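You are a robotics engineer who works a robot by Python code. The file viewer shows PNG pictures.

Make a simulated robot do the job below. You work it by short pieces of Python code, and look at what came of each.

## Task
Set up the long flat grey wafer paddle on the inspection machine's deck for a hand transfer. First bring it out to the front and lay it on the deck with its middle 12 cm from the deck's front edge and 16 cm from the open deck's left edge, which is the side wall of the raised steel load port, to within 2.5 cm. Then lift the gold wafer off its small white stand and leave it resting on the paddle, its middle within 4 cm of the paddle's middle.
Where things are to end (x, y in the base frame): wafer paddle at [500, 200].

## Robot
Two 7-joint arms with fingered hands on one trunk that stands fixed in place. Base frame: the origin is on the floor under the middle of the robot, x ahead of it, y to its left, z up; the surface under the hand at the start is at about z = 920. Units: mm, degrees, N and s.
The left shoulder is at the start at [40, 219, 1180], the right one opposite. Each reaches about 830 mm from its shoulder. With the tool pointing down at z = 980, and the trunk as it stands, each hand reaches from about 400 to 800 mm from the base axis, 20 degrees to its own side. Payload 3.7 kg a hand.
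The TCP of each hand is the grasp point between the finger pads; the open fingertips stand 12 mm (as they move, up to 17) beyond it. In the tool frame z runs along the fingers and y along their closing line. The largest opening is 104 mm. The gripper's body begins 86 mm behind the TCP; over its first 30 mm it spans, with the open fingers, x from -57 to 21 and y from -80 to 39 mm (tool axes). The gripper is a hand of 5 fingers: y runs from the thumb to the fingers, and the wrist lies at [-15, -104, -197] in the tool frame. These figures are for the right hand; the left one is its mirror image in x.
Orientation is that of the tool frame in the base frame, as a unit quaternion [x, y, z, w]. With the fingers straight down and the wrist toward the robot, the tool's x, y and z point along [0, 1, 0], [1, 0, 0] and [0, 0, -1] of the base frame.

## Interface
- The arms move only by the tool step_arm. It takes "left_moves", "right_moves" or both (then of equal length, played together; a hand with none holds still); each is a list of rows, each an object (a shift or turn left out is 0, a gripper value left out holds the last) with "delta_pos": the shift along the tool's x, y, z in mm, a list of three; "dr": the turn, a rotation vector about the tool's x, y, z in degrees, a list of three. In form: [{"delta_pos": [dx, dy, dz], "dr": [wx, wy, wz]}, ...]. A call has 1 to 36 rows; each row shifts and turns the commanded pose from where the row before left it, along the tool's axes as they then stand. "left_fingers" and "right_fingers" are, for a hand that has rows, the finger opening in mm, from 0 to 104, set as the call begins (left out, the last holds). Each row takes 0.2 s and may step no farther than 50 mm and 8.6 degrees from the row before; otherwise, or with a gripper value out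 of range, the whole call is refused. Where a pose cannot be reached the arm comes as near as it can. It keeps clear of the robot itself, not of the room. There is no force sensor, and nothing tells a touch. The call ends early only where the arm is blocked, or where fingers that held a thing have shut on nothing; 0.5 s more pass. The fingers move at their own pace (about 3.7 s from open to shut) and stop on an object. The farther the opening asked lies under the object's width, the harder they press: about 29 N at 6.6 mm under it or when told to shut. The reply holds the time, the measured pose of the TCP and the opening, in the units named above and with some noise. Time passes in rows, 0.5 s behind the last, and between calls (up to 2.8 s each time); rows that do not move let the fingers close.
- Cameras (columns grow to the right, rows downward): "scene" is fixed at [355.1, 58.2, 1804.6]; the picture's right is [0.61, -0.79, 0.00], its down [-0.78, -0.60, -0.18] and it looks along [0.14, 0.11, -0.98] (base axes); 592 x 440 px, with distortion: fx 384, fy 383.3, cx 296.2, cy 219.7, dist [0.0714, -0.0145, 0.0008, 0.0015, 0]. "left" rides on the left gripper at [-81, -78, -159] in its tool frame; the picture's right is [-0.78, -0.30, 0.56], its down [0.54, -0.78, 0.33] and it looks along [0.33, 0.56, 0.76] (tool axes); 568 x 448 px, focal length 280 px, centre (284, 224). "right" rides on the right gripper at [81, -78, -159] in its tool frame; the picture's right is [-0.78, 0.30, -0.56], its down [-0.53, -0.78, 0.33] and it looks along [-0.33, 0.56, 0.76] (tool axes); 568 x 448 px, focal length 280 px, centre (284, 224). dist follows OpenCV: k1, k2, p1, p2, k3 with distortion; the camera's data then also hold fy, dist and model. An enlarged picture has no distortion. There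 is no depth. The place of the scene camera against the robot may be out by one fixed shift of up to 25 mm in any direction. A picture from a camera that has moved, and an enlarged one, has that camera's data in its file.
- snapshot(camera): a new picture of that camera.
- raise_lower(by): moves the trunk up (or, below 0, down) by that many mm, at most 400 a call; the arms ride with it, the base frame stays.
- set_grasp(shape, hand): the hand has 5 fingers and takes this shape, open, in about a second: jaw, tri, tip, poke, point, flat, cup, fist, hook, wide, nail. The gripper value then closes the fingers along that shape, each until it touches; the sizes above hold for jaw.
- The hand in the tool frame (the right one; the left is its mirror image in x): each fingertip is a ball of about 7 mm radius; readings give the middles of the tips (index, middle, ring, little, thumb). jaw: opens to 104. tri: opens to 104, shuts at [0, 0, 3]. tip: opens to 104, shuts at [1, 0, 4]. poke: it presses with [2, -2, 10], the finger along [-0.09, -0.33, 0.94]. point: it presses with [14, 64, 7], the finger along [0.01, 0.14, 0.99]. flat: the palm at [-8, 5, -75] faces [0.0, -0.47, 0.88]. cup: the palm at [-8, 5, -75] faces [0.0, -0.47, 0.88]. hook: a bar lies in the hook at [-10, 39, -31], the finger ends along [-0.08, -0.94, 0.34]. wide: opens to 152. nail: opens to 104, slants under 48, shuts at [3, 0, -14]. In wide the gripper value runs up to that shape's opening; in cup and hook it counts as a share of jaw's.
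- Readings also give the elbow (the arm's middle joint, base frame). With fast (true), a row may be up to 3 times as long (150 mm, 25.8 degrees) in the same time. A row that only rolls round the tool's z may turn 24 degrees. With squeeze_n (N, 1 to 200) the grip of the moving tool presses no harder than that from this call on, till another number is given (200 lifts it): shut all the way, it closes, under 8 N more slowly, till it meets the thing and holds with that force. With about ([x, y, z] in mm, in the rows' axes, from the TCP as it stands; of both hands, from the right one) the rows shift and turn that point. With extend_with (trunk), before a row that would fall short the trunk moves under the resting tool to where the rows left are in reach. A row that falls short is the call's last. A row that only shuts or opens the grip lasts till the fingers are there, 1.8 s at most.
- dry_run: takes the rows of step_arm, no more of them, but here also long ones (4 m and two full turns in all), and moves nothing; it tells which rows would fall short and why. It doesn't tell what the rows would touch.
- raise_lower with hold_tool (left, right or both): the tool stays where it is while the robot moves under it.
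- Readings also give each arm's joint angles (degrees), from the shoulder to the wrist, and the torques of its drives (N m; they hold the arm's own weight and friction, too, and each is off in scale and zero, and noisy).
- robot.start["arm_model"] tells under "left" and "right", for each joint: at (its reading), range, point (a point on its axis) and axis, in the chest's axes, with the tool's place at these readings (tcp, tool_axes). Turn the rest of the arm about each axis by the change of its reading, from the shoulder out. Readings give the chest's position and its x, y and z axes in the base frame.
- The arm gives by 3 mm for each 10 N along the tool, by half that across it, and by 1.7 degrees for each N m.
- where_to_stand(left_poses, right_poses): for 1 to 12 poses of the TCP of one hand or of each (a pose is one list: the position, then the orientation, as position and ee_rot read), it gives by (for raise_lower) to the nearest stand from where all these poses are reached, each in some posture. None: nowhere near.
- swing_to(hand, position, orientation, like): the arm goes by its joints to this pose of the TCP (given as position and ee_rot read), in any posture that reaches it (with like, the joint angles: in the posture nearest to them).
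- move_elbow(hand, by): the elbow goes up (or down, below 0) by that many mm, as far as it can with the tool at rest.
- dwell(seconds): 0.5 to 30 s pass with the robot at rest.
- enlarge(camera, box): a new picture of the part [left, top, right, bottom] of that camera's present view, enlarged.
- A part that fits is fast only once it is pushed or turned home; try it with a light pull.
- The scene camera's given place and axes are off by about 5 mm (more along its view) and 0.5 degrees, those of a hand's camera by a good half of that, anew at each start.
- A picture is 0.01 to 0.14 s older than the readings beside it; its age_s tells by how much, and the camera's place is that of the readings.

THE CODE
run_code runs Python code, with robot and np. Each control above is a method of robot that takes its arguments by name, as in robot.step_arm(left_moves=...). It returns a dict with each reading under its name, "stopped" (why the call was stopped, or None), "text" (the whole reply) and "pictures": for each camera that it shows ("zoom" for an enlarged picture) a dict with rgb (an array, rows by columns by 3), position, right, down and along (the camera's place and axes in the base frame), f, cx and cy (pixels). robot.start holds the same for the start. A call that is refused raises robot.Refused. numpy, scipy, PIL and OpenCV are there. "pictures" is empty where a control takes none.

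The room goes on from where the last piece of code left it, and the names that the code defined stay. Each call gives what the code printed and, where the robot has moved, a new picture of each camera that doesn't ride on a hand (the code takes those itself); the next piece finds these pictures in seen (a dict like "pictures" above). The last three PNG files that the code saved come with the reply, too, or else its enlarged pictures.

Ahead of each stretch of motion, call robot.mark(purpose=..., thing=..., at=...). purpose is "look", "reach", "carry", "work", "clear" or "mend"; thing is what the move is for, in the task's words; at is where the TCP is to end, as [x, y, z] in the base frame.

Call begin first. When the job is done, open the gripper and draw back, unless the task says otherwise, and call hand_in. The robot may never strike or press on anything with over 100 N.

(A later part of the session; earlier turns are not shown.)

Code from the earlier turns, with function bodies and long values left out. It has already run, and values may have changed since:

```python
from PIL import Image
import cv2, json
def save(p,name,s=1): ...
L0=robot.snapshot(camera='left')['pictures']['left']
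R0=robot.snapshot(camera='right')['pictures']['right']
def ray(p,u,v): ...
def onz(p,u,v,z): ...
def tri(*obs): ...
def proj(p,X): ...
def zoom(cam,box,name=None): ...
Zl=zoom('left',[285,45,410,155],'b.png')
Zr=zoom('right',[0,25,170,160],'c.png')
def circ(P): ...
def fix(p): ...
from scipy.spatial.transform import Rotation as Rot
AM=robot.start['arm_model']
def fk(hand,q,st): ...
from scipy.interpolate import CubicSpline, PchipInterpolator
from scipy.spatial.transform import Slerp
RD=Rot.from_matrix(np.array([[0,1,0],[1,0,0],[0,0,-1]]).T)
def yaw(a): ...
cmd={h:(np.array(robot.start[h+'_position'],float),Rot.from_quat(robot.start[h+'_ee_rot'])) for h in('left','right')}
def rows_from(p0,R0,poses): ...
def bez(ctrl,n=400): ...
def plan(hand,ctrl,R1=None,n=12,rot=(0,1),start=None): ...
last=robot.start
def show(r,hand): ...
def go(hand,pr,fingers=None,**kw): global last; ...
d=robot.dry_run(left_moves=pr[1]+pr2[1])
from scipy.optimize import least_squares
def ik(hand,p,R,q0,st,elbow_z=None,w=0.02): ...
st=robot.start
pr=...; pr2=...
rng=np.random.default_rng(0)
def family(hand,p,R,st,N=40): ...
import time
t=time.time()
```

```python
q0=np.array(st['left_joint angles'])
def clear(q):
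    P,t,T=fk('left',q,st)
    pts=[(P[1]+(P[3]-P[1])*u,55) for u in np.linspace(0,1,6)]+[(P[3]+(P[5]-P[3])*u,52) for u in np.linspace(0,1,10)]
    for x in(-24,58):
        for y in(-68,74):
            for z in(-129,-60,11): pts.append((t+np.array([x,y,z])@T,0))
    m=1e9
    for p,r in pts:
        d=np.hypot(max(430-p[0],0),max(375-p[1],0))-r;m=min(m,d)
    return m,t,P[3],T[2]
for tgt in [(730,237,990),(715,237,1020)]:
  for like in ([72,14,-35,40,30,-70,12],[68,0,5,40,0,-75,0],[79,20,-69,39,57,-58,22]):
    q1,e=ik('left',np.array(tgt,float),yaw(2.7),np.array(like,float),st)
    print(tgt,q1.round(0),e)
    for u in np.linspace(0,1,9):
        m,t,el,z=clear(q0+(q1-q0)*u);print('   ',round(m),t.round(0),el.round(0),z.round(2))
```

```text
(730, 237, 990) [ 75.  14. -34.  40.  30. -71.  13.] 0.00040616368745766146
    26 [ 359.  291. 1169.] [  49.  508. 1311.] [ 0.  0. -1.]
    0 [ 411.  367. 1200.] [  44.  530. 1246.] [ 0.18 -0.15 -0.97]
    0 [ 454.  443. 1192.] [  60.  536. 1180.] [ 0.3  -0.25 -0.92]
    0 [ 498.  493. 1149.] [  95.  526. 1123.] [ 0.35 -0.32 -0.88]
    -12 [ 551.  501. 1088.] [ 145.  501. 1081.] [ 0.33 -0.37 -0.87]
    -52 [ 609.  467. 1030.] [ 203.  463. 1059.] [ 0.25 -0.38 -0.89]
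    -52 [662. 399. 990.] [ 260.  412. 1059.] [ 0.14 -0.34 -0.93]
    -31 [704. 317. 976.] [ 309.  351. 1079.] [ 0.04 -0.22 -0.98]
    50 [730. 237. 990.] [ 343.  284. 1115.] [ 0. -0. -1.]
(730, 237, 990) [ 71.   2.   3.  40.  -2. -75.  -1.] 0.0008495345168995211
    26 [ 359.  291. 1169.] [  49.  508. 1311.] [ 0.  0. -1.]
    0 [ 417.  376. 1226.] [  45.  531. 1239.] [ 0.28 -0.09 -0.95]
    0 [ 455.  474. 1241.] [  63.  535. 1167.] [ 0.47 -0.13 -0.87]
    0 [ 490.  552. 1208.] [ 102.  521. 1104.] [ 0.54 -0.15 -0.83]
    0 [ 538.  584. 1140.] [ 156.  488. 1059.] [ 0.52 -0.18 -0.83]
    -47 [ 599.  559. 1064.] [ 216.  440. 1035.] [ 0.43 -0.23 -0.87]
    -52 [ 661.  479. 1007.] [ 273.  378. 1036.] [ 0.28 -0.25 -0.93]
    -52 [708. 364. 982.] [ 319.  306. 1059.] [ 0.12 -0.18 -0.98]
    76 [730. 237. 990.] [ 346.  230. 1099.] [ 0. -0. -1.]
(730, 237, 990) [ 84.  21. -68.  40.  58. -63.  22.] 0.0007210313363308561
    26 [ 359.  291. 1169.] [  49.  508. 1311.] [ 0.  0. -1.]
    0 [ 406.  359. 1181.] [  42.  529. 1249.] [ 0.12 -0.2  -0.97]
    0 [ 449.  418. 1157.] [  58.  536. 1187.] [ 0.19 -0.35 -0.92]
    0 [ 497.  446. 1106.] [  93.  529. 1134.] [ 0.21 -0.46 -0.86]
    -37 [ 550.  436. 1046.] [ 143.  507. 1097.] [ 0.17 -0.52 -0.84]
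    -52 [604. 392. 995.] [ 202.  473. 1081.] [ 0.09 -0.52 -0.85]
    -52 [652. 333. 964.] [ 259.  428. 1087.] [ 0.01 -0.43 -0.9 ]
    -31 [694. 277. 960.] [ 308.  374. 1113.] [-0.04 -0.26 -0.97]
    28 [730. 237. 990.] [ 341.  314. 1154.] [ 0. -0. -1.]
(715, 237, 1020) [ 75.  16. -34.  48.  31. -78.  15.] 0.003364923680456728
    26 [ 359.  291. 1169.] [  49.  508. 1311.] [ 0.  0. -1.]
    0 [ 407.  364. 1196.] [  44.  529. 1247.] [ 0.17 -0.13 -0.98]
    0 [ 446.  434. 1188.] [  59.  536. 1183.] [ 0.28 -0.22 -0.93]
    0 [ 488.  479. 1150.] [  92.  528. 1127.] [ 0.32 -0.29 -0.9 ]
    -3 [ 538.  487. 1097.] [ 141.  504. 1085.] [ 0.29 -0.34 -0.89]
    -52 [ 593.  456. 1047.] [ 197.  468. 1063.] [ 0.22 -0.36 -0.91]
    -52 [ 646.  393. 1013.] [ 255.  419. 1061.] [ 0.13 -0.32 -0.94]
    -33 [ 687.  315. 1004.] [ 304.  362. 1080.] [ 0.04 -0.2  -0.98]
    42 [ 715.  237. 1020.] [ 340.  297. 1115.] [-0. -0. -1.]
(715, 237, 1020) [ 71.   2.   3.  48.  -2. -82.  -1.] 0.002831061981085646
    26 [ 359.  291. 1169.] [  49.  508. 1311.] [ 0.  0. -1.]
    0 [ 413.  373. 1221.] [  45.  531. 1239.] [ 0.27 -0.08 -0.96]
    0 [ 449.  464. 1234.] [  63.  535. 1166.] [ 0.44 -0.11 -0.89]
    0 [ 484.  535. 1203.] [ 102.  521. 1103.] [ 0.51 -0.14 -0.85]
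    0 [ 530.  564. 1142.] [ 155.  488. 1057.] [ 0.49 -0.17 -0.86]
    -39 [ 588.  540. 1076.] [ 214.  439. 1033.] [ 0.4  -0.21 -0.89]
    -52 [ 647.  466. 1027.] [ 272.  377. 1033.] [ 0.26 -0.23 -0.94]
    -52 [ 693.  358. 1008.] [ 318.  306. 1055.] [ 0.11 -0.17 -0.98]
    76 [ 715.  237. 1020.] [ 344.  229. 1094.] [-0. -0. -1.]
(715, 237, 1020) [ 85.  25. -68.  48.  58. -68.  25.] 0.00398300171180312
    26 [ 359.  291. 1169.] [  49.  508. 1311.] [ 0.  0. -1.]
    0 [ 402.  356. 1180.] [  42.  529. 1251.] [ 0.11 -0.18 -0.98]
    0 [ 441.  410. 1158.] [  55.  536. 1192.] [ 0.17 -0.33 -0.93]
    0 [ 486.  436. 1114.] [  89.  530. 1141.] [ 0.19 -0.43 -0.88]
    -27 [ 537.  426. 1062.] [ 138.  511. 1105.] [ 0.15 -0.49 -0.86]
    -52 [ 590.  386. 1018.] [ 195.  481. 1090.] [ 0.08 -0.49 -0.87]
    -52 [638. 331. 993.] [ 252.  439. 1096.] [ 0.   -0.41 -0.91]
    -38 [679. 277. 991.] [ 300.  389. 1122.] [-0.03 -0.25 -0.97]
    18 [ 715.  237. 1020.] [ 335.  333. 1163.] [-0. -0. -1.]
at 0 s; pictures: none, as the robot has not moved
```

```python
def rodr(a,th):
    K=np.array([[0,-a[2],a[1]],[a[2],0,-a[0]],[-a[1],a[0],0]]);return np.eye(3)+np.sin(th)*K+(1-np.cos(th))*K@K
_M={h:(np.array(AM[h]['point'],float),np.array([np.array(a)/np.linalg.norm(a) for a in AM[h]['axis']]),np.array(AM[h]['tcp'],float),np.array(AM[h]['tool_axes'],float),np.array(AM[h]['at'])) for h in AM}
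def fk(hand,q,st):
    P0,A,t0,T0,at=_M[hand];R=np.eye(3);o=np.zeros(3);P=[]
    for i in range(7):
        P.append(R@P0[i]+o);Ri=rodr(A[i],np.radians(q[i]-at[i]));o=o+R@(P0[i]-Ri@P0[i]);R=R@Ri
    C=np.array(st['chest axes']);c=np.array(st['chest position'])
    return np.array(P)@C+c,(R@t0+o)@C+c,(T0@R.T)@C
res=[];t=time.time()
for x in (400,450,500,550):
  for y in (130,170,210,240):
    for z in (1030,1080):
      for yw in (0,-20):
        for like in ([30,35,-15,120,35,-95,28],[45,55,-45,120,45,-85,45],[70,62,-75,120,55,-70,58]):
            q1,e=ik('left',np.array([x,y,z],float),yaw(yw),np.array(like,float),st)
            if e>0.5: continue
            cs=[clear(q0+(q1-q0)*u) for u in np.linspace(0,1,15)]
            T=np.array([c[1] for c in cs]);Ln=np.linalg.norm(np.diff(T,axis=0),axis=1).sum()+np.linalg.norm(T[-1]-[730,237,985])
            res.append((round(min(c[0] for c in cs[1:])),round(Ln),x,y,z,yw,q1.round(0).tolist(),T[:,1].max().round(),T[:,2].min().round()))
print(time.time()-t)
for r in sorted(res,key=lambda r:-r[0])[:30]: print(r)
```

```text
6.680217742919922
(0, 691, 400, 130, 1030, 0, [64.0, 37.0, -50.0, 135.0, 50.0, -115.0, 71.0], np.float64(338.0), np.float64(1018.0))
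(0, 691, 400, 130, 1030, 0, [64.0, 37.0, -50.0, 135.0, 50.0, -115.0, 71.0], np.float64(338.0), np.float64(1018.0))
(0, 658, 400, 130, 1030, 0, [85.0, 45.0, -73.0, 135.0, 59.0, -100.0, 83.0], np.float64(329.0), np.float64(1029.0))
(0, 694, 400, 130, 1030, -20, [48.0, 29.0, -29.0, 134.0, 48.0, -115.0, 39.0], np.float64(339.0), np.float64(1017.0))
(0, 668, 400, 130, 1030, -20, [60.0, 43.0, -45.0, 134.0, 57.0, -101.0, 50.0], np.float64(331.0), np.float64(1027.0))
(0, 644, 400, 130, 1030, -20, [83.0, 53.0, -71.0, 134.0, 64.0, -84.0, 60.0], np.float64(325.0), np.float64(1030.0))
(0, 665, 400, 130, 1080, 0, [77.0, 38.0, -52.0, 132.0, 61.0, -115.0, 75.0], np.float64(332.0), np.float64(1062.0))
(0, 665, 400, 130, 1080, 0, [77.0, 38.0, -52.0, 132.0, 61.0, -115.0, 75.0], np.float64(332.0), np.float64(1062.0))
(0, 639, 400, 130, 1080, 0, [93.0, 44.0, -70.0, 132.0, 68.0, -102.0, 81.0], np.float64(326.0), np.float64(1073.0))
(0, 668, 400, 130, 1080, -20, [62.0, 33.0, -33.0, 132.0, 60.0, -115.0, 47.0], np.float64(334.0), np.float64(1061.0))
(0, 652, 400, 130, 1080, -20, [69.0, 41.0, -42.0, 132.0, 65.0, -106.0, 51.0], np.float64(329.0), np.float64(1068.0))
(0, 627, 400, 130, 1080, -20, [90.0, 51.0, -67.0, 132.0, 73.0, -88.0, 58.0], np.float64(323.0), np.float64(1080.0))
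(0, 646, 400, 170, 1030, 0, [56.0, 41.0, -39.0, 137.0, 49.0, -115.0, 62.0], np.float64(342.0), np.float64(1022.0))
(0, 640, 400, 170, 1030, 0, [59.0, 44.0, -43.0, 137.0, 52.0, -112.0, 65.0], np.float64(340.0), np.float64(1024.0))
(0, 613, 400, 170, 1030, 0, [83.0, 54.0, -71.0, 137.0, 60.0, -95.0, 77.0], np.float64(331.0), np.float64(1030.0))
(0, 643, 400, 170, 1030, -20, [43.0, 33.0, -19.0, 135.0, 51.0, -115.0, 32.0], np.float64(340.0), np.float64(1023.0))
(0, 615, 400, 170, 1030, -20, [57.0, 52.0, -40.0, 135.0, 62.0, -96.0, 45.0], np.float64(331.0), np.float64(1030.0))
(0, 600, 400, 170, 1030, -20, [81.0, 61.0, -69.0, 135.0, 67.0, -80.0, 53.0], np.float64(327.0), np.float64(1030.0))
(0, 621, 400, 170, 1080, 0, [70.0, 44.0, -43.0, 134.0, 61.0, -115.0, 67.0], np.float64(336.0), np.float64(1066.0))
(0, 621, 400, 170, 1080, 0, [70.0, 44.0, -44.0, 134.0, 61.0, -115.0, 67.0], np.float64(336.0), np.float64(1066.0))
(0, 594, 400, 170, 1080, 0, [91.0, 53.0, -68.0, 134.0, 70.0, -99.0, 75.0], np.float64(328.0), np.float64(1075.0))
(0, 619, 400, 170, 1080, -20, [57.0, 37.0, -24.0, 132.0, 62.0, -115.0, 40.0], np.float64(336.0), np.float64(1067.0))
(0, 600, 400, 170, 1080, -20, [66.0, 49.0, -38.0, 132.0, 69.0, -102.0, 46.0], np.float64(330.0), np.float64(1074.0))
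(0, 581, 400, 170, 1080, -20, [88.0, 59.0, -65.0, 132.0, 76.0, -85.0, 51.0], np.float64(324.0), np.float64(1080.0))
(0, 607, 400, 210, 1030, 0, [47.0, 44.0, -26.0, 137.0, 49.0, -115.0, 53.0], np.float64(346.0), np.float64(1027.0))
(0, 593, 400, 210, 1030, 0, [56.0, 54.0, -39.0, 137.0, 56.0, -105.0, 61.0], np.float64(340.0), np.float64(1029.0))
(0, 577, 400, 210, 1030, 0, [82.0, 63.0, -69.0, 137.0, 62.0, -90.0, 70.0], np.float64(335.0), np.float64(1030.0))
(0, 596, 400, 210, 1030, -20, [39.0, 38.0, -12.0, 134.0, 55.0, -112.0, 27.0], np.float64(342.0), np.float64(1029.0))
(0, 571, 400, 210, 1030, -20, [53.0, 60.0, -35.0, 134.0, 66.0, -89.0, 40.0], np.float64(331.0), np.float64(1030.0))
(0, 564, 400, 210, 1030, -20, [80.0, 70.0, -67.0, 134.0, 71.0, -75.0, 45.0], np.float64(330.0), np.float64(1030.0))
at 0 s; pictures: none, as the robot has not moved
```

```python
def ori(yw,pitch=0): # pitch>0: fingers lean forward
    return Rot.from_euler('z',yw,degrees=True)*Rot.from_euler('y',-pitch,degrees=True)*RD
def via(hand,wps,n,start=None):
    p0,R0=start or cmd[hand]
    P=np.array([p0]+[w[0] for w in wps],float);V=np.array([(R0*RD.inv()).as_rotvec()]+[(w[1]*RD.inv()).as_rotvec() for w in wps])
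    X=np.c_[P,V*300];s=np.r_[0,np.cumsum(np.linalg.norm(np.diff(X,axis=0),axis=1))]
    f=PchipInterpolator(s,X);B=f(np.linspace(0,s[-1],600));ss=np.r_[0,np.cumsum(np.linalg.norm(np.diff(B,axis=0),axis=1))]
    tt=(np.arange(n)+.5)/n;v=np.minimum(1,np.minimum(tt,1-tt)/0.22);U=np.cumsum(v)/v.sum()
    poses=[]
    for u in U:
        x=np.array([np.interp(u*ss[-1],ss,B[:,j]) for j in range(6)]);poses.append((x[:3],Rot.from_rotvec(x[3:]/300)*RD))
    return poses,rows_from(p0,R0,poses)
G=((730,237,985),yaw(2.7))
for w in [((340,300,1000),0,0),((360,290,1000),-20,0),((380,270,1020),-30,10),((430,270,1080),-20,35),((400,260,1080),-25,25),((400,260,1040),-25,25),((400,240,1060),-40,15),((380,250,1100),-40,20),((440,240,1040),-30,35),((400,260,1000),-25,25)]:
    pr=via('left',[(w[0],ori(w[1],w[2])),G],28)
    print(w,robot.dry_run(left_moves=pr[1])['text'].split('\n')[0][:170])
```

```text
((340, 300, 1000), 0, 0) left hand would fall short: row 9 (row 9: joint 4 at its end (1 is at the shoulder); short by 27.0 mm and 0.0 degrees; another posture of the arm reaches the last pose; w
((360, 290, 1000), -20, 0) every row is in reach
((380, 270, 1020), -30, 10) every row is in reach
((430, 270, 1080), -20, 35) every row is in reach
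((400, 260, 1080), -25, 25) every row is in reach
((400, 260, 1040), -25, 25) every row is in reach
((400, 240, 1060), -40, 15) left hand would fall short: row 23, 24, 25, 26, 27 (row 23: joint 1, 2 at its end (1 is at the shoulder); short by 22.0 mm and 4.0 degrees; another posture of the arm rea
((380, 250, 1100), -40, 20) every row is in reach
((440, 240, 1040), -30, 35) every row is in reach
((400, 260, 1000), -25, 25) left hand would fall short: row 9 (row 9: joint 4 at its end (1 is at the shoulder); short by 20.0 mm and 4.0 degrees; another posture of the arm reaches the last pose; w
at 0 s; pictures: scene
```

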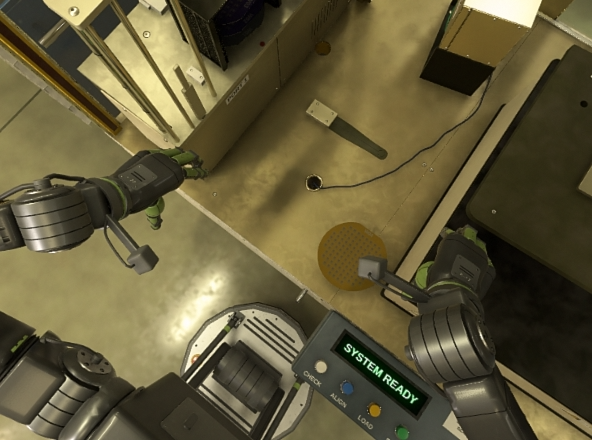

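```python
def worst(poses,hand='left'):
    out=[]
    sh=np.array([39,219,1180.]);L1,L2=317.6,293.
    for p,R in poses:
        T=R.as_matrix().T;w=p+np.array([15,-104,-197])@T;d=np.linalg.norm(w-sh);a=(w-sh)/d
        h=(L1**2-L2**2+d*d)/(2*d);r=np.sqrt(max(L1**2-h*h,0));e1=np.cross([0,0,1],a);e1/=np.linalg.norm(e1)
        el=sh+a*h+e1*r
        m=min(np.hypot(max(430-q[0],0),max(375-q[1],0))-52 for q in [el+(w-el)*u for u in np.linspace(0,1,20)])
        hp=[p+np.array([x,y,z])@T for x in(-24,58) for y in(-68,74) for z in(-129,-60,11)]
        mh=min(np.hypot(max(430-q[0],0),max(375-q[1],0)) for q in hp)
        out.append((p.round(0).tolist(),w.round(0).tolist(),round(m),round(mh),round(np.linalg.norm(w-[39,536,1180]))))
    return out
for wps in ([((405,255,1085),ori(-25,25)),((570,205,1040),ori(-5,12)),G],[((405,255,1085),ori(-25,25)),((570,220,1040),ori(-3,12)),G]):
    pr=via('left',wps,20);pr2=plan('left',[(730,237,938)],n=3,start=pr[0][-1])
    print(robot.dry_run(left_moves=pr[1]+pr2[1])['text'].split('\n')[0][:170],max(np.linalg.norm(r['delta_pos']) for r in pr[1]),max(np.linalg.norm(r['dr']) for r in pr[1]))
    for o in worst(pr[0]): print(o)
```

```text
every row is in reach 36.8899904423954 7.105665942836846
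([362.0, 292.0, 1167.0], [256.0, 309.0, 1363.0], 134, 25, 363)
([362.0, 291.0, 1163.0], [251.0, 312.0, 1356.0], 138, 27, 355)
([363.0, 289.0, 1156.0], [244.0, 318.0, 1343.0], 143, 32, 340)
([365.0, 285.0, 1146.0], [236.0, 326.0, 1324.0], 148, 38, 321)
([369.0, 280.0, 1133.0], [230.0, 336.0, 1298.0], 152, 46, 300)
([377.0, 274.0, 1117.0], [229.0, 344.0, 1269.0], 151, 54, 284)
([390.0, 264.0, 1099.0], [237.0, 349.0, 1238.0], 143, 63, 279)
([416.0, 249.0, 1078.0], [261.0, 336.0, 1214.0], 121, 65, 301)
([445.0, 236.0, 1068.0], [290.0, 311.0, 1210.0], 102, 67, 339)
([474.0, 225.0, 1062.0], [320.0, 287.0, 1211.0], 89, 73, 377)
([503.0, 216.0, 1056.0], [351.0, 265.0, 1212.0], 76, 82, 415)
([533.0, 209.0, 1049.0], [386.0, 246.0, 1213.0], 59, 94, 453)
([566.0, 205.0, 1041.0], [424.0, 233.0, 1212.0], 41, 104, 491)
([600.0, 206.0, 1031.0], [465.0, 229.0, 1207.0], 23, 106, 526)
([634.0, 210.0, 1019.0], [507.0, 228.0, 1202.0], 9, 105, 561)
([669.0, 217.0, 1007.0], [549.0, 231.0, 1195.0], 3, 99, 594)
([696.0, 225.0, 998.0], [583.0, 237.0, 1190.0], 4, 90, 621)
([715.0, 231.0, 991.0], [606.0, 242.0, 1186.0], 12, 83, 639)
([726.0, 236.0, 986.0], [621.0, 246.0, 1183.0], 21, 78, 650)
([730.0, 237.0, 985.0], [625.0, 247.0, 1182.0], 25, 77, 654)
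every row is in reach 37.01747561881044 7.073484543970173
([362.0, 292.0, 1167.0], [256.0, 309.0, 1363.0], 134, 25, 363)
([362.0, 291.0, 1163.0], [251.0, 312.0, 1356.0], 138, 28, 355)
([363.0, 288.0, 1156.0], [244.0, 318.0, 1343.0], 143, 32, 341)
([365.0, 284.0, 1146.0], [236.0, 325.0, 1324.0], 148, 39, 322)
([369.0, 278.0, 1133.0], [230.0, 335.0, 1298.0], 152, 47, 302)
([377.0, 272.0, 1118.0], [230.0, 343.0, 1270.0], 151, 55, 286)
([390.0, 263.0, 1100.0], [237.0, 347.0, 1239.0], 143, 64, 280)
([416.0, 250.0, 1078.0], [261.0, 337.0, 1214.0], 121, 65, 300)
([444.0, 241.0, 1069.0], [289.0, 314.0, 1210.0], 102, 63, 335)
([472.0, 233.0, 1062.0], [317.0, 293.0, 1211.0], 88, 67, 370)
([501.0, 227.0, 1056.0], [347.0, 273.0, 1212.0], 75, 73, 407)
([530.0, 223.0, 1050.0], [381.0, 256.0, 1213.0], 59, 83, 444)
([563.0, 220.0, 1042.0], [419.0, 244.0, 1212.0], 40, 91, 481)
([597.0, 220.0, 1032.0], [461.0, 239.0, 1208.0], 20, 94, 517)
([632.0, 222.0, 1020.0], [504.0, 237.0, 1202.0], 6, 94, 553)
([667.0, 226.0, 1008.0], [546.0, 238.0, 1196.0], -1, 89, 589)
([694.0, 230.0, 998.0], [581.0, 241.0, 1190.0], 2, 84, 617)
([714.0, 234.0, 991.0], [606.0, 244.0, 1186.0], 11, 80, 638)
([726.0, 236.0, 986.0], [620.0, 246.0, 1183.0], 21, 77, 650)
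([730.0, 237.0, 985.0], [625.0, 247.0, 1182.0], 25, 77, 654)
at 0 s; pictures: scene
```

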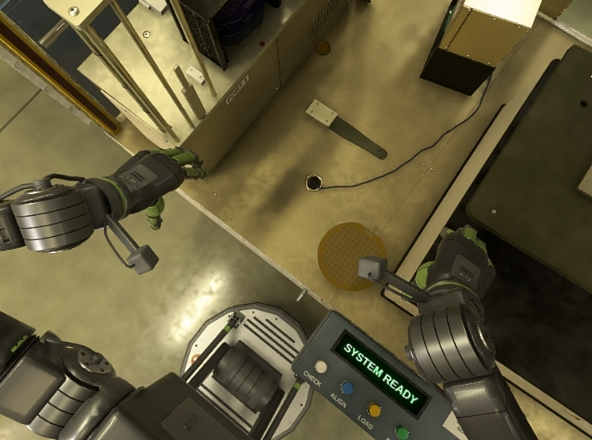

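```python
wps=[((405,255,1085),ori(-25,25)),((570,185,1045),ori(-5,12)),((680,190,1012),ori(2,3)),G]
pr=via('left',wps,21);pr2=plan('left',[(730,237,938)],n=3,start=pr[0][-1])
txt=robot.dry_run(left_moves=pr[1]+pr2[1])['text'].split('\n')[0]
w=worst(pr[0]);print(txt,[o[2] for o in w],max(np.linalg.norm(r['dr']) for r in pr[1]))
if txt.startswith('every') and min(o[2] for o in w)>=14:
    robot.mark(purpose='reach',thing='wafer paddle',at=[730,237,938])
    r=go('left',pr,fingers=66)
    L1=robot.snapshot(camera='left')['pictures']['left'];save(L1,'a.png',2)
```

```text
every row is in reach [134, 137, 142, 147, 151, 151, 144, 126, 108, 97, 86, 70, 53, 36, 23, 17, 19, 21, 22, 24, 25] 6.849121581896485
stopped None t 5.5
position [728.8, 235.7, 985.0]
ee_rot [0.692, 0.722, 0.001, -0.001]
finger_gap 66.4
fingertips [[-6.6, 40.0, 4.0], [11.4, 40.2, 3.7], [27.4, 41.0, 0.7], [42.7, 42.5, -12.2], [0.1, -41.3, 2.7]]
joint angles [74.5, 16.8, -40.3, 43.9, 35.3, -71.1, 16.1]
joint torques [14.69, 0.6, 2.6, 5.54, -0.19, 0.65, 0.03]
elbow [339.3, 299.6, 1111.2]
chest [2.8, -1.0, 1179.6]
at 6 s; pictures: scene, a.png
```

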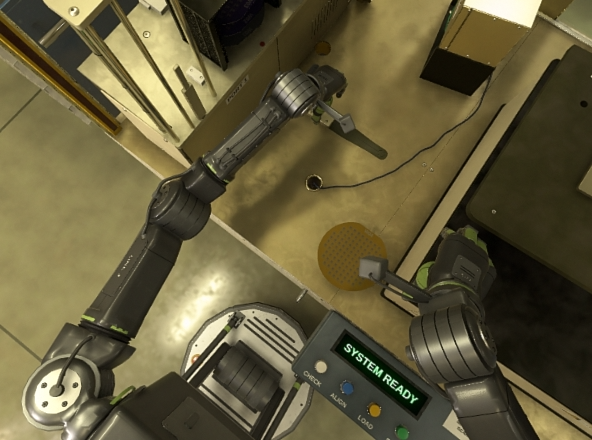

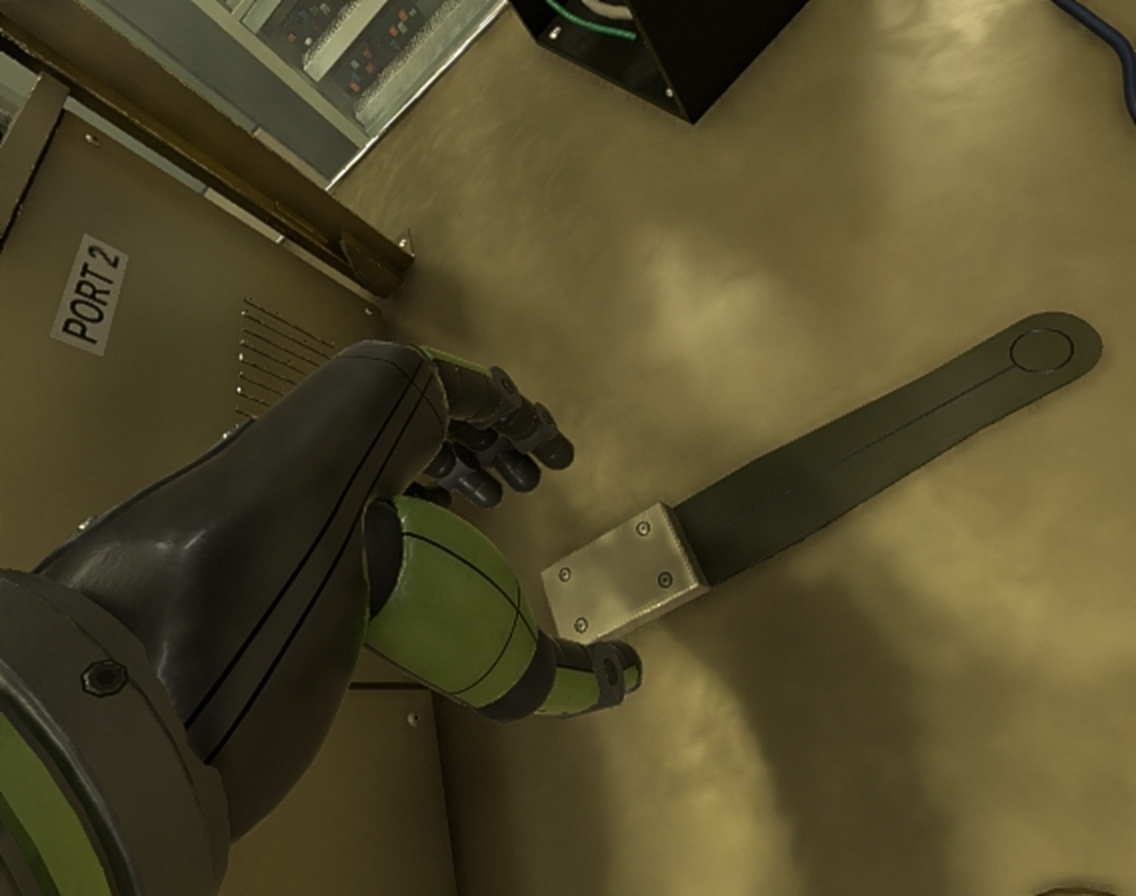

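```python
obs={'A':((564,574),(92,341),(72,64)),'B':((581,625),(109,369),(27,91)),'C':((643,528),(160,283),(182,136)),'D':((665,579),(180,309),(141,164)),'ring':((1042,351),(450,85),(491,377))}
for k,(a,l,r) in obs.items():
    a=(a[0]/2-.25,a[1]/2-.25)
    print(k,tri((L1,*a),(Zl,*l)),tri((L1,*a),(Zl,*l),(Zr,*r)))
def tips(r,h):
    return Rot.from_quat(r[h+'_ee_rot']).apply(np.array(r[h+'_fingertips']))+np.array(r[h+'_position'])
def draw(p,X,name,rad=7,s=2):
    im=cv2.resize(p['rgb'],None,fx=s,fy=s,interpolation=cv2.INTER_CUBIC).copy()
    for x in X:
        u=(proj(p,x)+.5)*s-.5;rr=rad*p['f']/((np.array(x)-p['position'])@p['along'])*s
        cv2.circle(im,(int(round(u[0])),int(round(u[1]))),max(1,int(rr)),(255,0,0),1)
    Image.fromarray(im).save(name)
Z=zoom('left',[215,190,385,370]);draw(Z,tips(last,'left'),'a.png');print(tips(last,'left'))
```

```text
A (array([745.6, 273.7, 934. ]), [0.0, 0.0]) (array([744. , 273.8, 935.3]), [1.4, 0.3, 1.7])
B (array([721.5, 272.9, 933.7]), [0.3, 0.3]) (array([720.2, 273.1, 934.6]), [1.4, 0.5, 1.7])
C (array([747.4, 230.6, 933.7]), [0.3, 0.3]) (array([745.6, 230.7, 935.2]), [1.4, 0.2, 1.4])
D (array([723.2, 229.4, 934. ]), [0.2, 0.2]) (array([721.4, 229.7, 935.3]), [1.6, 0.4, 1.9])
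ring (array([739.5,  78.8, 923.7]), [0.4, 0.4]) (array([738.4,  79.4, 924.9]), [0.9, 0.3, 0.6])
[[769.04369545 230.81382133 980.98375364]
 [768.48008799 248.80518622 981.3346608 ]
 [768.60092986 264.81617257 984.37993801]
 [769.45142529 280.12948818 997.32323831]
 [687.53276109 234.05586082 982.29781593]]
at 6 s; pictures: a.png
```

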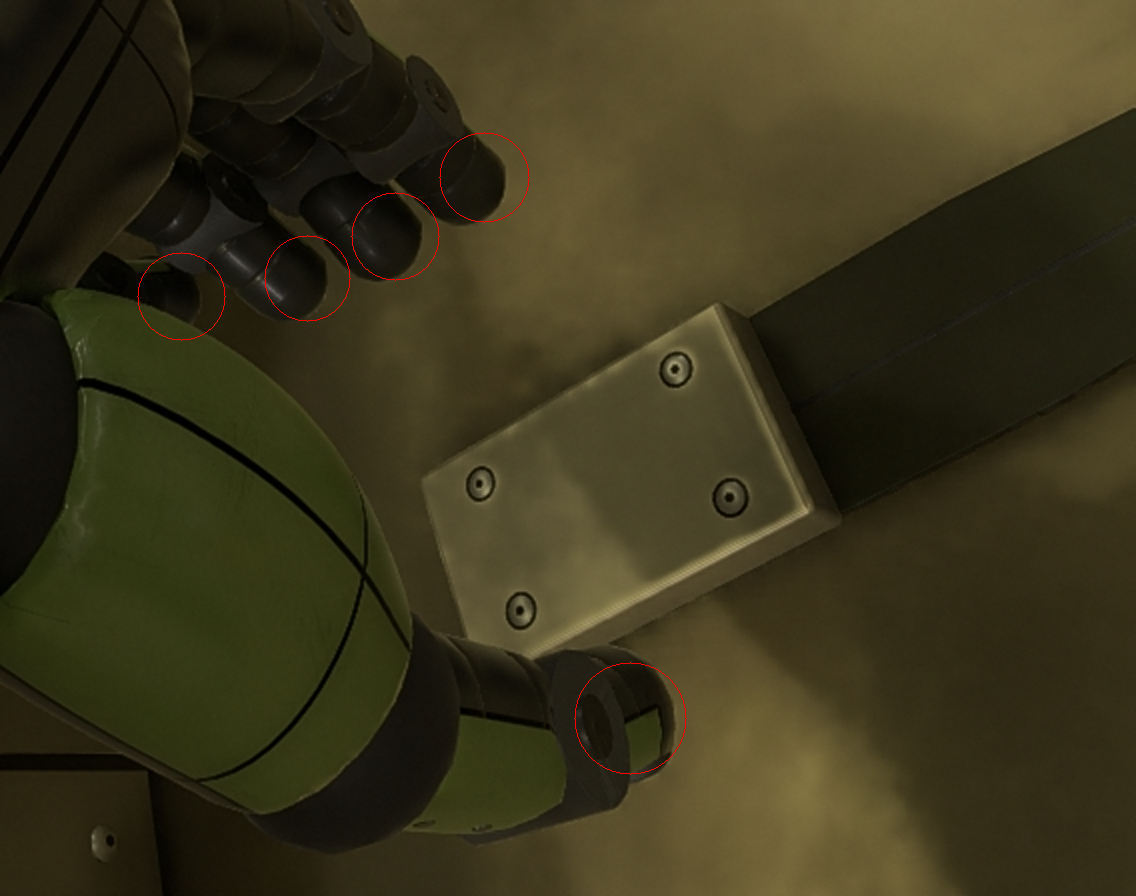

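```python
def hold(hand,n): return ([cmd[hand]]*n,[{} for _ in range(n)])
off=np.array(last['left_position'])-cmd['left'][0];print(off)
robot.mark(purpose='reach',thing='wafer paddle',at=[732.5,238,932.3])
r=go('left',plan('left',[(733.3,239,932.3)],n=5))
if not r['stopped']:
    r=go('left',hold('left',1),fingers=30,squeeze_n=22)
Z=zoom('left',[215,190,385,370]);draw(Z,tips(last,'left'),'a.png');print(tips(last,'left'))
L2=robot.snapshot(camera='left')['pictures']['left'];save(L2,'b.png',2)
```

```text
[-1.2 -1.3  0. ]
stopped None t 6.8
position [732.2, 238.6, 932.6]
ee_rot [0.692, 0.722, 0.001, -0.001]
finger_gap 66.4
fingertips [[-6.6, 40.0, 4.0], [11.4, 40.2, 3.7], [27.4, 41.0, 0.7], [42.7, 42.5, -12.2], [0.1, -41.3, 2.7]]
joint angles [70.5, 15.8, -40.3, 40.8, 34.2, -64.9, 15.5]
joint torques [14.14, 1.67, 2.29, 6.47, -0.38, 0.58, 0.11]
elbow [334.6, 292.7, 1090.3]
chest [3.0, -1.1, 1179.6]
stopped None t 8.3
position [732.3, 238.8, 932.8]
ee_rot [0.692, 0.722, 0.001, 0.0]
finger_gap 31.7
fingertips [[-6.1, 24.9, 3.0], [10.3, 24.1, 4.0], [27.9, 24.3, 0.1], [43.2, 20.4, -12.0], [-1.4, -24.7, 3.6]]
joint angles [70.5, 15.9, -40.3, 40.9, 34.2, -64.8, 15.5]
joint torques [14.56, 1.46, 2.24, 5.57, -0.42, 0.48, 0.07]
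elbow [334.6, 292.7, 1090.3]
chest [2.9, -1.2, 1179.6]
[[757.44044937 233.76590238 929.8275151 ]
 [755.9469531  250.11864182 928.84905629]
 [755.39487776 267.70563836 932.77369202]
 [750.83270263 282.80897586 944.88920911]
 [707.68661359 236.35886563 929.1624084 ]]
at 8 s; pictures: scene, a.png, b.png
```

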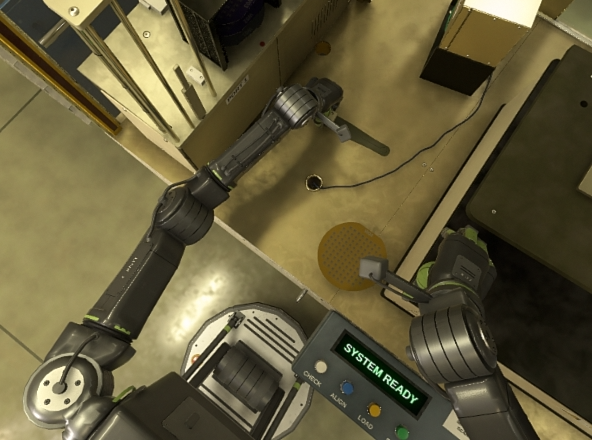

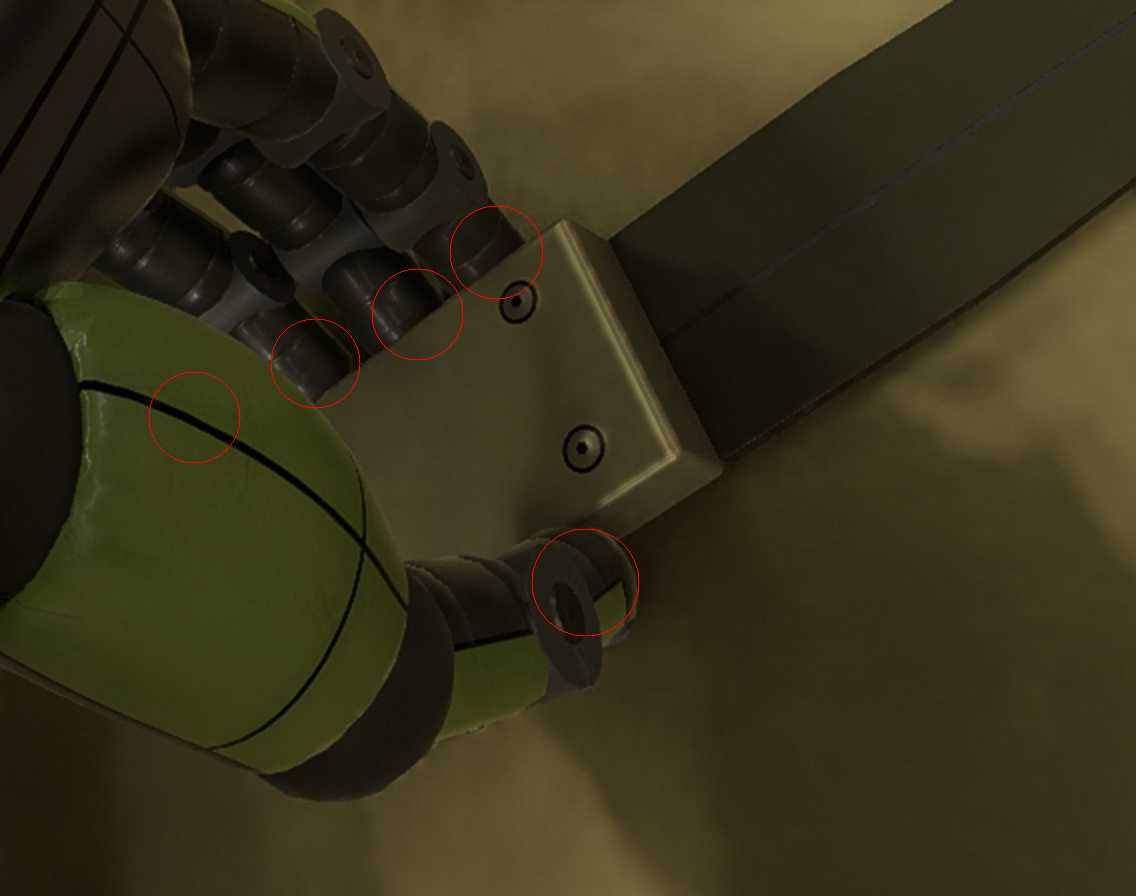

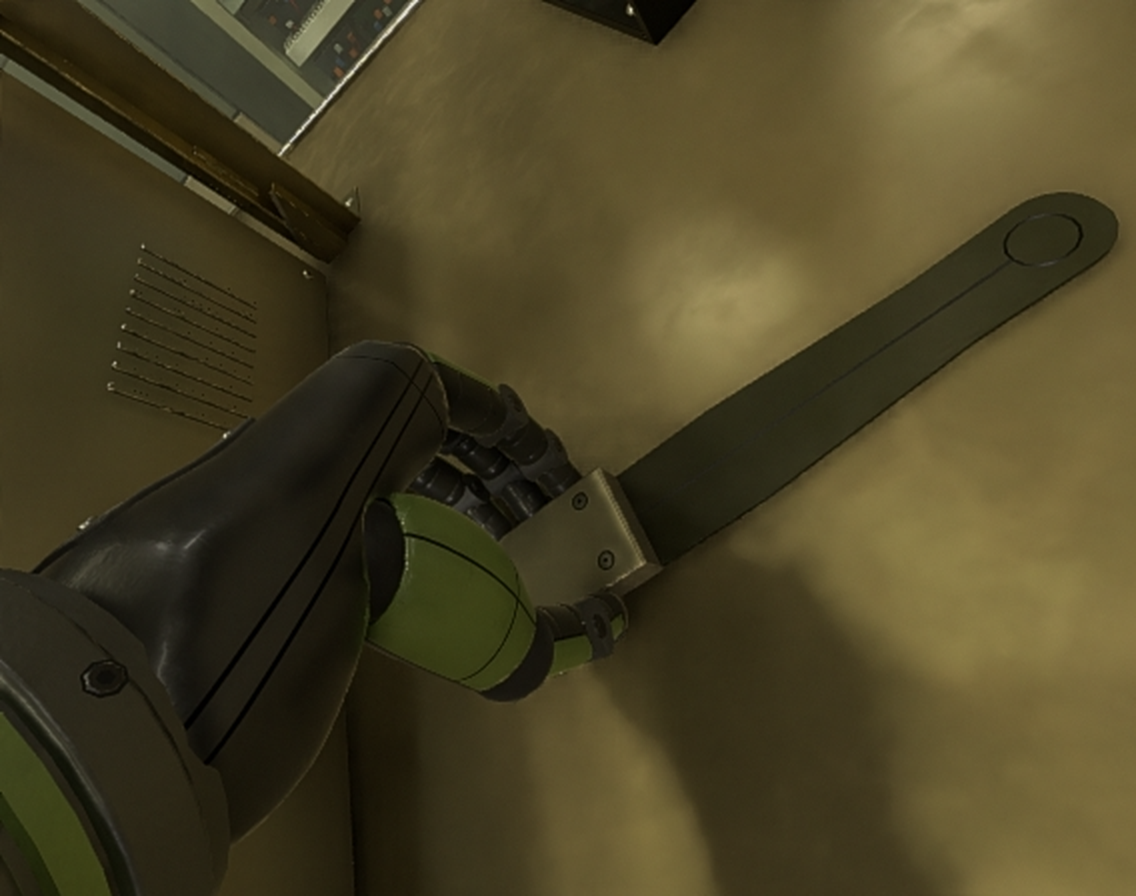

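```python
def h2(a): return (a[0]/2-.25,a[1]/2-.25)
C=onz(L2,*h2((580,501)),934);D=onz(L2,*h2((606,560)),934);Rg=onz(L2,*h2((1043,240)),923.5)
print(C,D,Rg)
ax=Rg[:2]-(C[:2]+D[:2])/2;print(np.linalg.norm(ax),np.degrees(np.arctan2(ax[0],-ax[1])))
robot.mark(purpose='carry',thing='wafer paddle',at=[498,271,933])
r=go('left',plan('left',[(733,239,955),(724,239,968)],n=4))
L3=robot.snapshot(camera='left')['pictures']['left'];save(L3,'b.png',2)
```

```text
[746.03424901 230.78300946 934.        ] [722.16702595 228.37366954 934.        ] [748.75412429  80.04446346 923.5       ]
150.25014063379396 5.596797671337782
stopped None t 9.6
position [723.4, 236.9, 966.8]
ee_rot [0.692, 0.722, 0.001, -0.001]
finger_gap 32.0
fingertips [[-6.2, 23.2, 5.1], [11.0, 24.0, 3.7], [26.9, 25.2, 0.0], [43.2, 20.4, -12.0], [0.6, -25.6, 3.4]]
joint angles [71.4, 17.9, -39.6, 47.6, 34.2, -71.1, 17.2]
joint torques [14.83, 1.79, 2.99, 6.66, -0.22, 0.64, 0.12]
elbow [331.5, 305.2, 1099.1]
chest [3.2, -1.0, 1179.6]
at 10 s; pictures: scene, b.png
```

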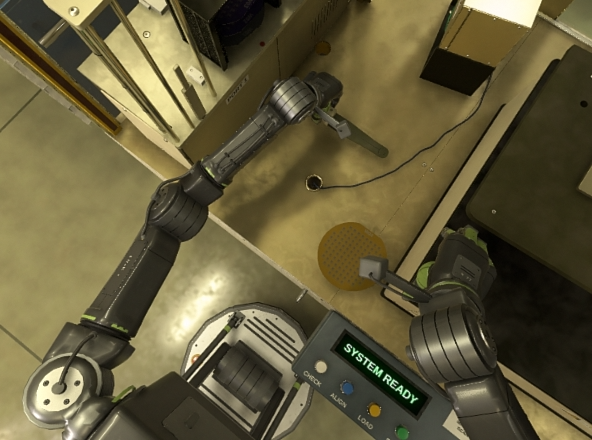

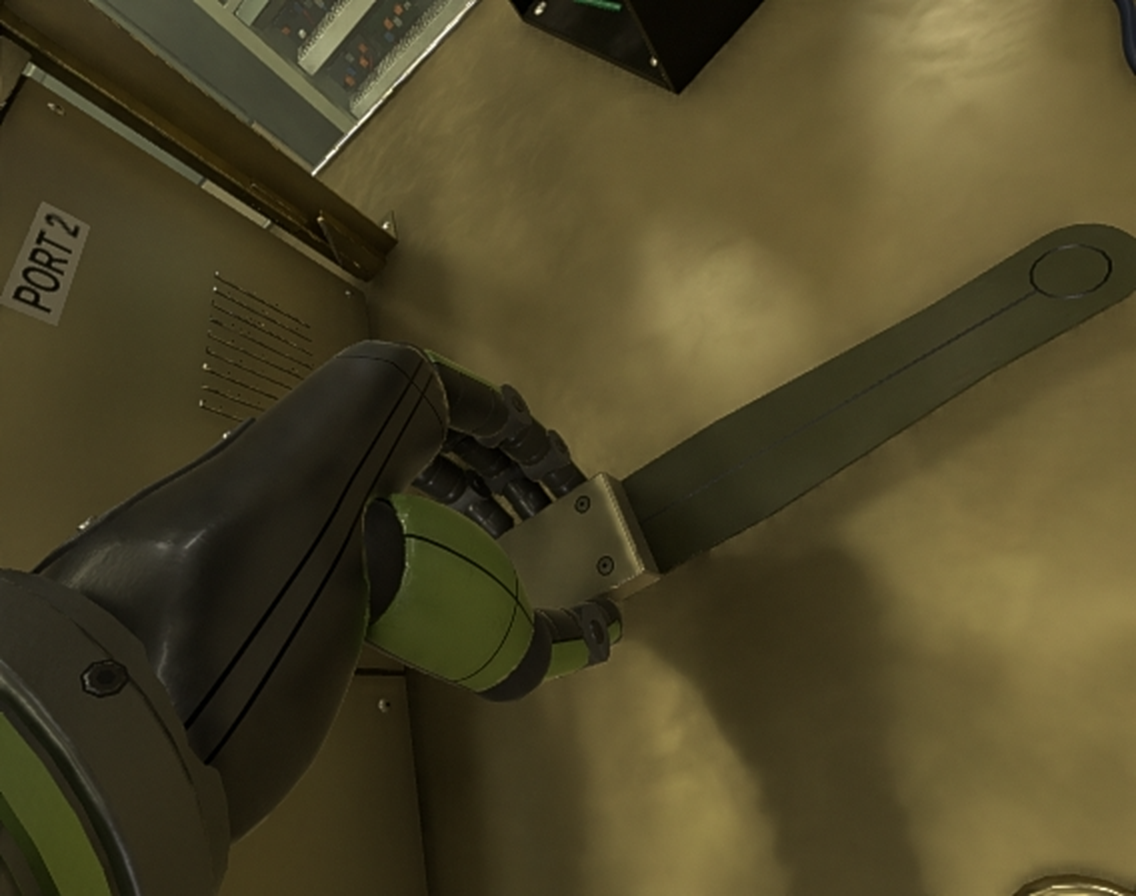

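```python
R3=zoom('right',[0,0,200,160]);save(R3,'a.png',2)
C=onz(L3,*h2((583,504)),968);D=onz(L3,*h2((605,566)),968);Rg=onz(L3,*h2((1071,271)),957.5)
print(C,D,Rg)
ax=Rg[:2]-(C[:2]+D[:2])/2;print(np.linalg.norm(ax),np.degrees(np.arctan2(ax[0],-ax[1])))
pr=plan('left',[(620,250,970),(499,272,975),(499,272,942)],yaw(0.5),n=12)
print(robot.dry_run(left_moves=pr[1])['text'],[o[2:4] for o in worst(pr[0])])
```

```text
[736.3907683  229.53047456 968.        ] [712.21003686 228.8657656  968.        ] [728.66741809  79.06773311 957.5       ]
150.19388774510935 1.666158523834833
every row is in reach
left fingertips at the last pose, as now bent (base frame): [[522.0, 265.0, 937.0], [523.0, 282.0, 938.0], [523.0, 298.0, 942.0], [518.0, 314.0, 954.0], [472.0, 270.0, 939.0]] [(15, 74), (6, 73), (-3, 71), (-10, 68), (-11, 65), (-8, 61), (1, 56), (11, 52), (22, 48), (31, 46), (35, 44), (35, 44)]
at 10 s; pictures: scene, a.png
```

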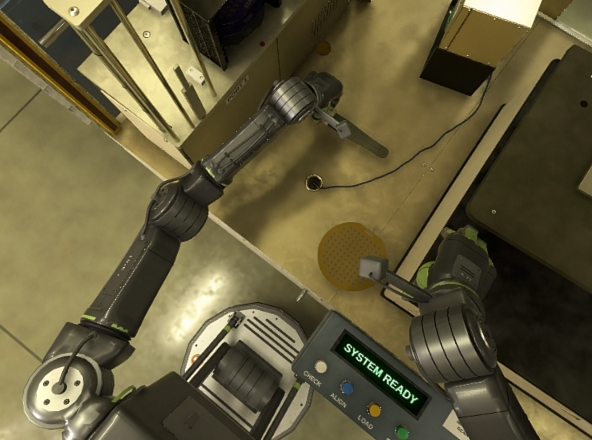

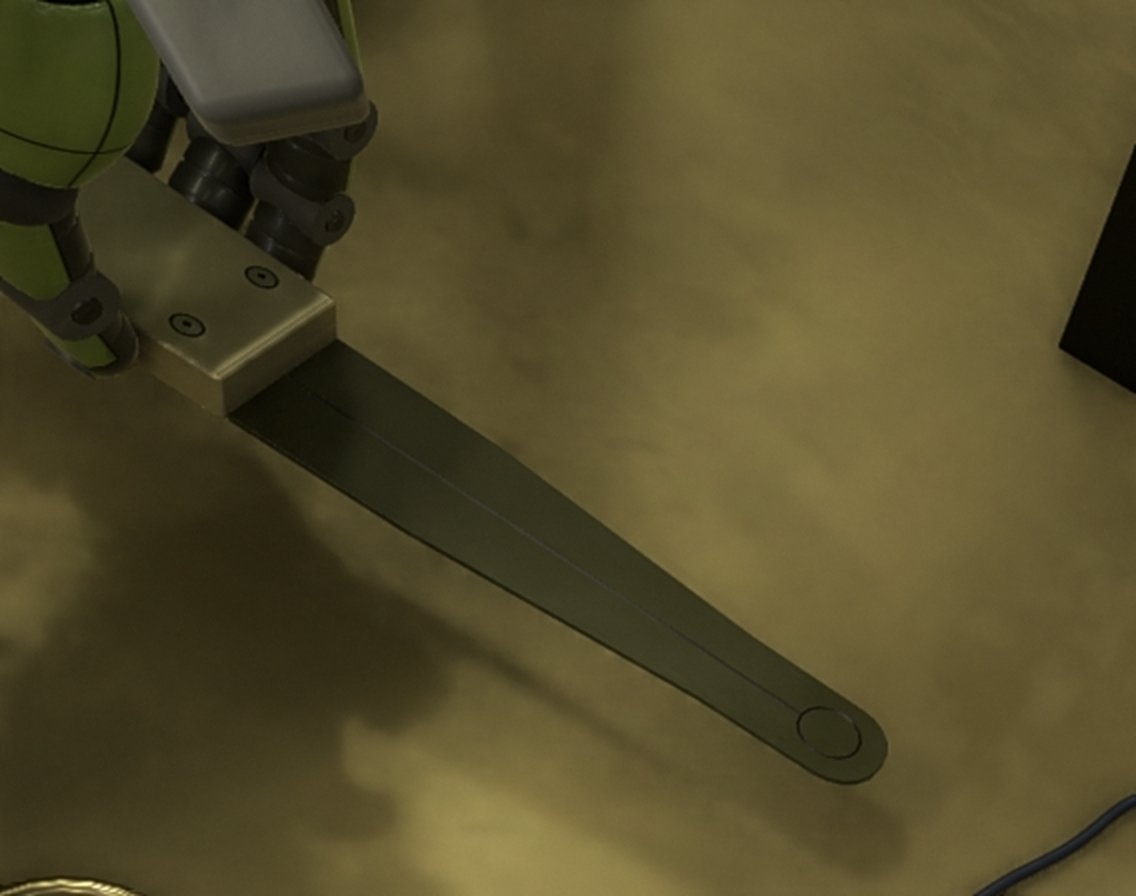

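```python
print(tri((L3,*h2((1071,271))),(R3,*h2((829,732)))),tri((L3,*h2((583,504))),(R3,*h2((262,276)))))
pr=plan('left',[(610,225,970),(520,272,975),(498,271.5,965),(498,271.5,940)],yaw(1.0),n=13)
print([o[2:4] for o in worst(pr[0])])
print([round(np.hypot(p[0]-489,p[1]-163+8)-75-12) for p,_ in pr[0]])
robot.mark(purpose='carry',thing='wafer paddle',at=[498,271,933])
r=go('left',pr)
L4=robot.snapshot(camera='left')['pictures']['left'];save(L4,'b.png',2)
```

```text
(array([727.4,  80. , 959.2]), [0.5, 0.5]) (array([728.3, 225.3, 980.1]), [2.0, 2.0])
[(16, 75), (9, 76), (1, 77), (-4, 77), (-6, 76), (-4, 72), (2, 67), (10, 60), (20, 54), (28, 48), (35, 45), (37, 44), (37, 44)]
[159, 149, 133, 113, 90, 68, 49, 36, 29, 29, 30, 30, 30]
stopped None t 12.8
position [496.2, 272.1, 939.9]
ee_rot [0.7, 0.714, -0.001, -0.003]
finger_gap 32.4
fingertips [[-5.2, 23.7, 4.0], [11.0, 24.0, 3.7], [27.9, 24.8, 0.2], [43.2, 20.4, -12.0], [0.6, -25.6, 3.4]]
joint angles [38.5, 50.8, -31.6, 115.8, 41.8, -86.7, 40.4]
joint torques [9.18, 5.7, 4.92, 3.76, -0.67, 0.54, 0.07]
elbow [183.5, 457.7, 1027.3]
chest [2.6, 0.6, 1179.7]
at 13 s; pictures: scene, b.png
```

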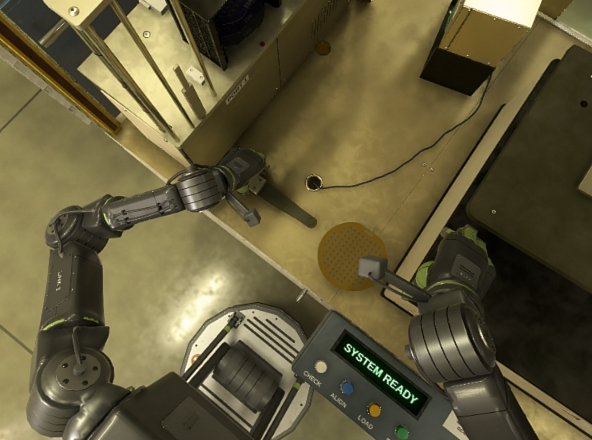

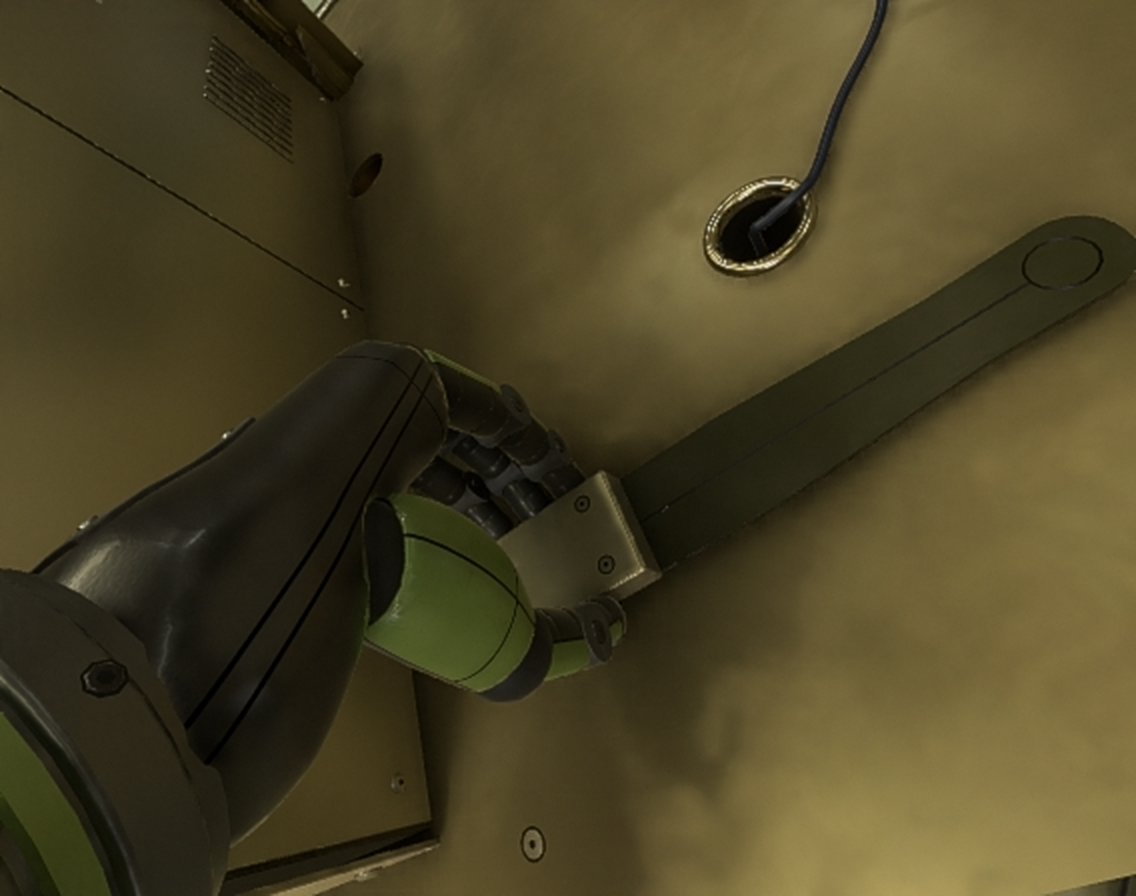

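```python
C=onz(L4,*h2((582,503)),941.2);D=onz(L4,*h2((606,564)),941.2);Rg=onz(L4,*h2((1063,263)),930.7)
print(C,D,Rg,onz(L4,*h2((439,846)),920),onz(L4,*h2((760,226)),922))
def campose(hand,p,R):
    s=-1 if hand=='left' else 1
    ref=L0 if hand=='left' else R0
    R00=Rot.from_quat(robot.start[hand+'_ee_rot']);p00=np.array(robot.start[hand+'_position']);Q=R*R00.inv()
    return dict(position=p+Q.apply(ref['position']-p00),right=Q.apply(ref['right']),down=Q.apply(ref['down']),along=Q.apply(ref['along']),f=280,cx=284,cy=224)
park=(np.array([360,320,1030.]),ori(-38,12))
c=campose('left',*park);print(c['position'],proj(c,(489,-8,965)),proj(c,(414,-8,965)),proj(c,(560,-8,965)),proj(c,(498,172,925)))
r=go('left',plan('left',[(498.3,270.5,932.3)],n=3))
robot.mark(purpose='clear',thing='wafer paddle',at=park[0].tolist())
r=go('left',hold('left',1),fingers=58)
L5=robot.snapshot(camera='left')['pictures']['left'];save(L5,'b.png',2)
pr=plan('left',[(498,270,1000),(440,270,1030),park[0]],park[1],n=12,rot=(0.15,1))
print(robot.dry_run(left_moves=pr[1])['text'],[o[2:4] for o in worst(pr[0])],max(np.linalg.norm(r['dr']) for r in pr[1]))
```

```text
[510.41349775 263.11471908 941.2       ] [486.35992555 262.28357027 941.2       ] [501.78480689 113.46880587 930.7       ] [430.76909125 374.58989029 920.        ] [584.01629046 161.74811023 922.        ]
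[ 222.94666524  324.16151254 1168.23123831] [375.79313792  49.8518871 ] [430.96933524  33.42779782] [336.71110138  61.48528862] [323.52099569 173.48607772]
stopped None t 14.2
position [497.9, 269.1, 933.0]
ee_rot [0.7, 0.714, -0.001, -0.001]
finger_gap 32.5
fingertips [[-5.2, 23.7, 4.0], [11.0, 24.0, 3.7], [28.1, 24.3, 0.2], [43.2, 20.4, -12.0], [0.6, -25.6, 3.4]]
joint angles [37.7, 50.4, -32.0, 115.6, 40.9, -85.8, 40.7]
joint torques [8.64, 5.35, 4.1, 3.31, -0.67, 0.42, 0.07]
elbow [182.6, 455.6, 1026.3]
chest [2.3, 0.6, 1179.7]
stopped None t 15.5
position [497.9, 268.9, 932.8]
ee_rot [0.7, 0.714, -0.001, -0.001]
finger_gap 58.4
fingertips [[-6.4, 37.3, 3.8], [10.9, 35.9, 4.2], [28.1, 35.7, 0.3], [43.1, 37.7, -11.9], [-0.5, -38.1, 2.9]]
joint angles [37.8, 50.3, -32.1, 115.6, 40.9, -85.9, 40.7]
joint torques [8.45, 5.76, 4.46, 3.4, -0.66, 0.42, 0.09]
elbow [182.6, 455.6, 1026.3]
chest [2.4, 0.5, 1179.7]
every row is in reach
left fingertips at the last pose, as now bent (base frame): [[385.0, 291.0, 1034.0], [394.0, 305.0, 1034.0], [404.0, 319.0, 1038.0], [413.0, 331.0, 1050.0], [330.0, 341.0, 1020.0]] [(37, 45), (38, 45), (40, 45), (42, 42), (44, 38), (52, 38), (67, 47), (84, 49), (101, 45), (112, 41), (119, 38), (121, 37)] 6.201859184867815
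at 16 s; pictures: scene, b.png
```

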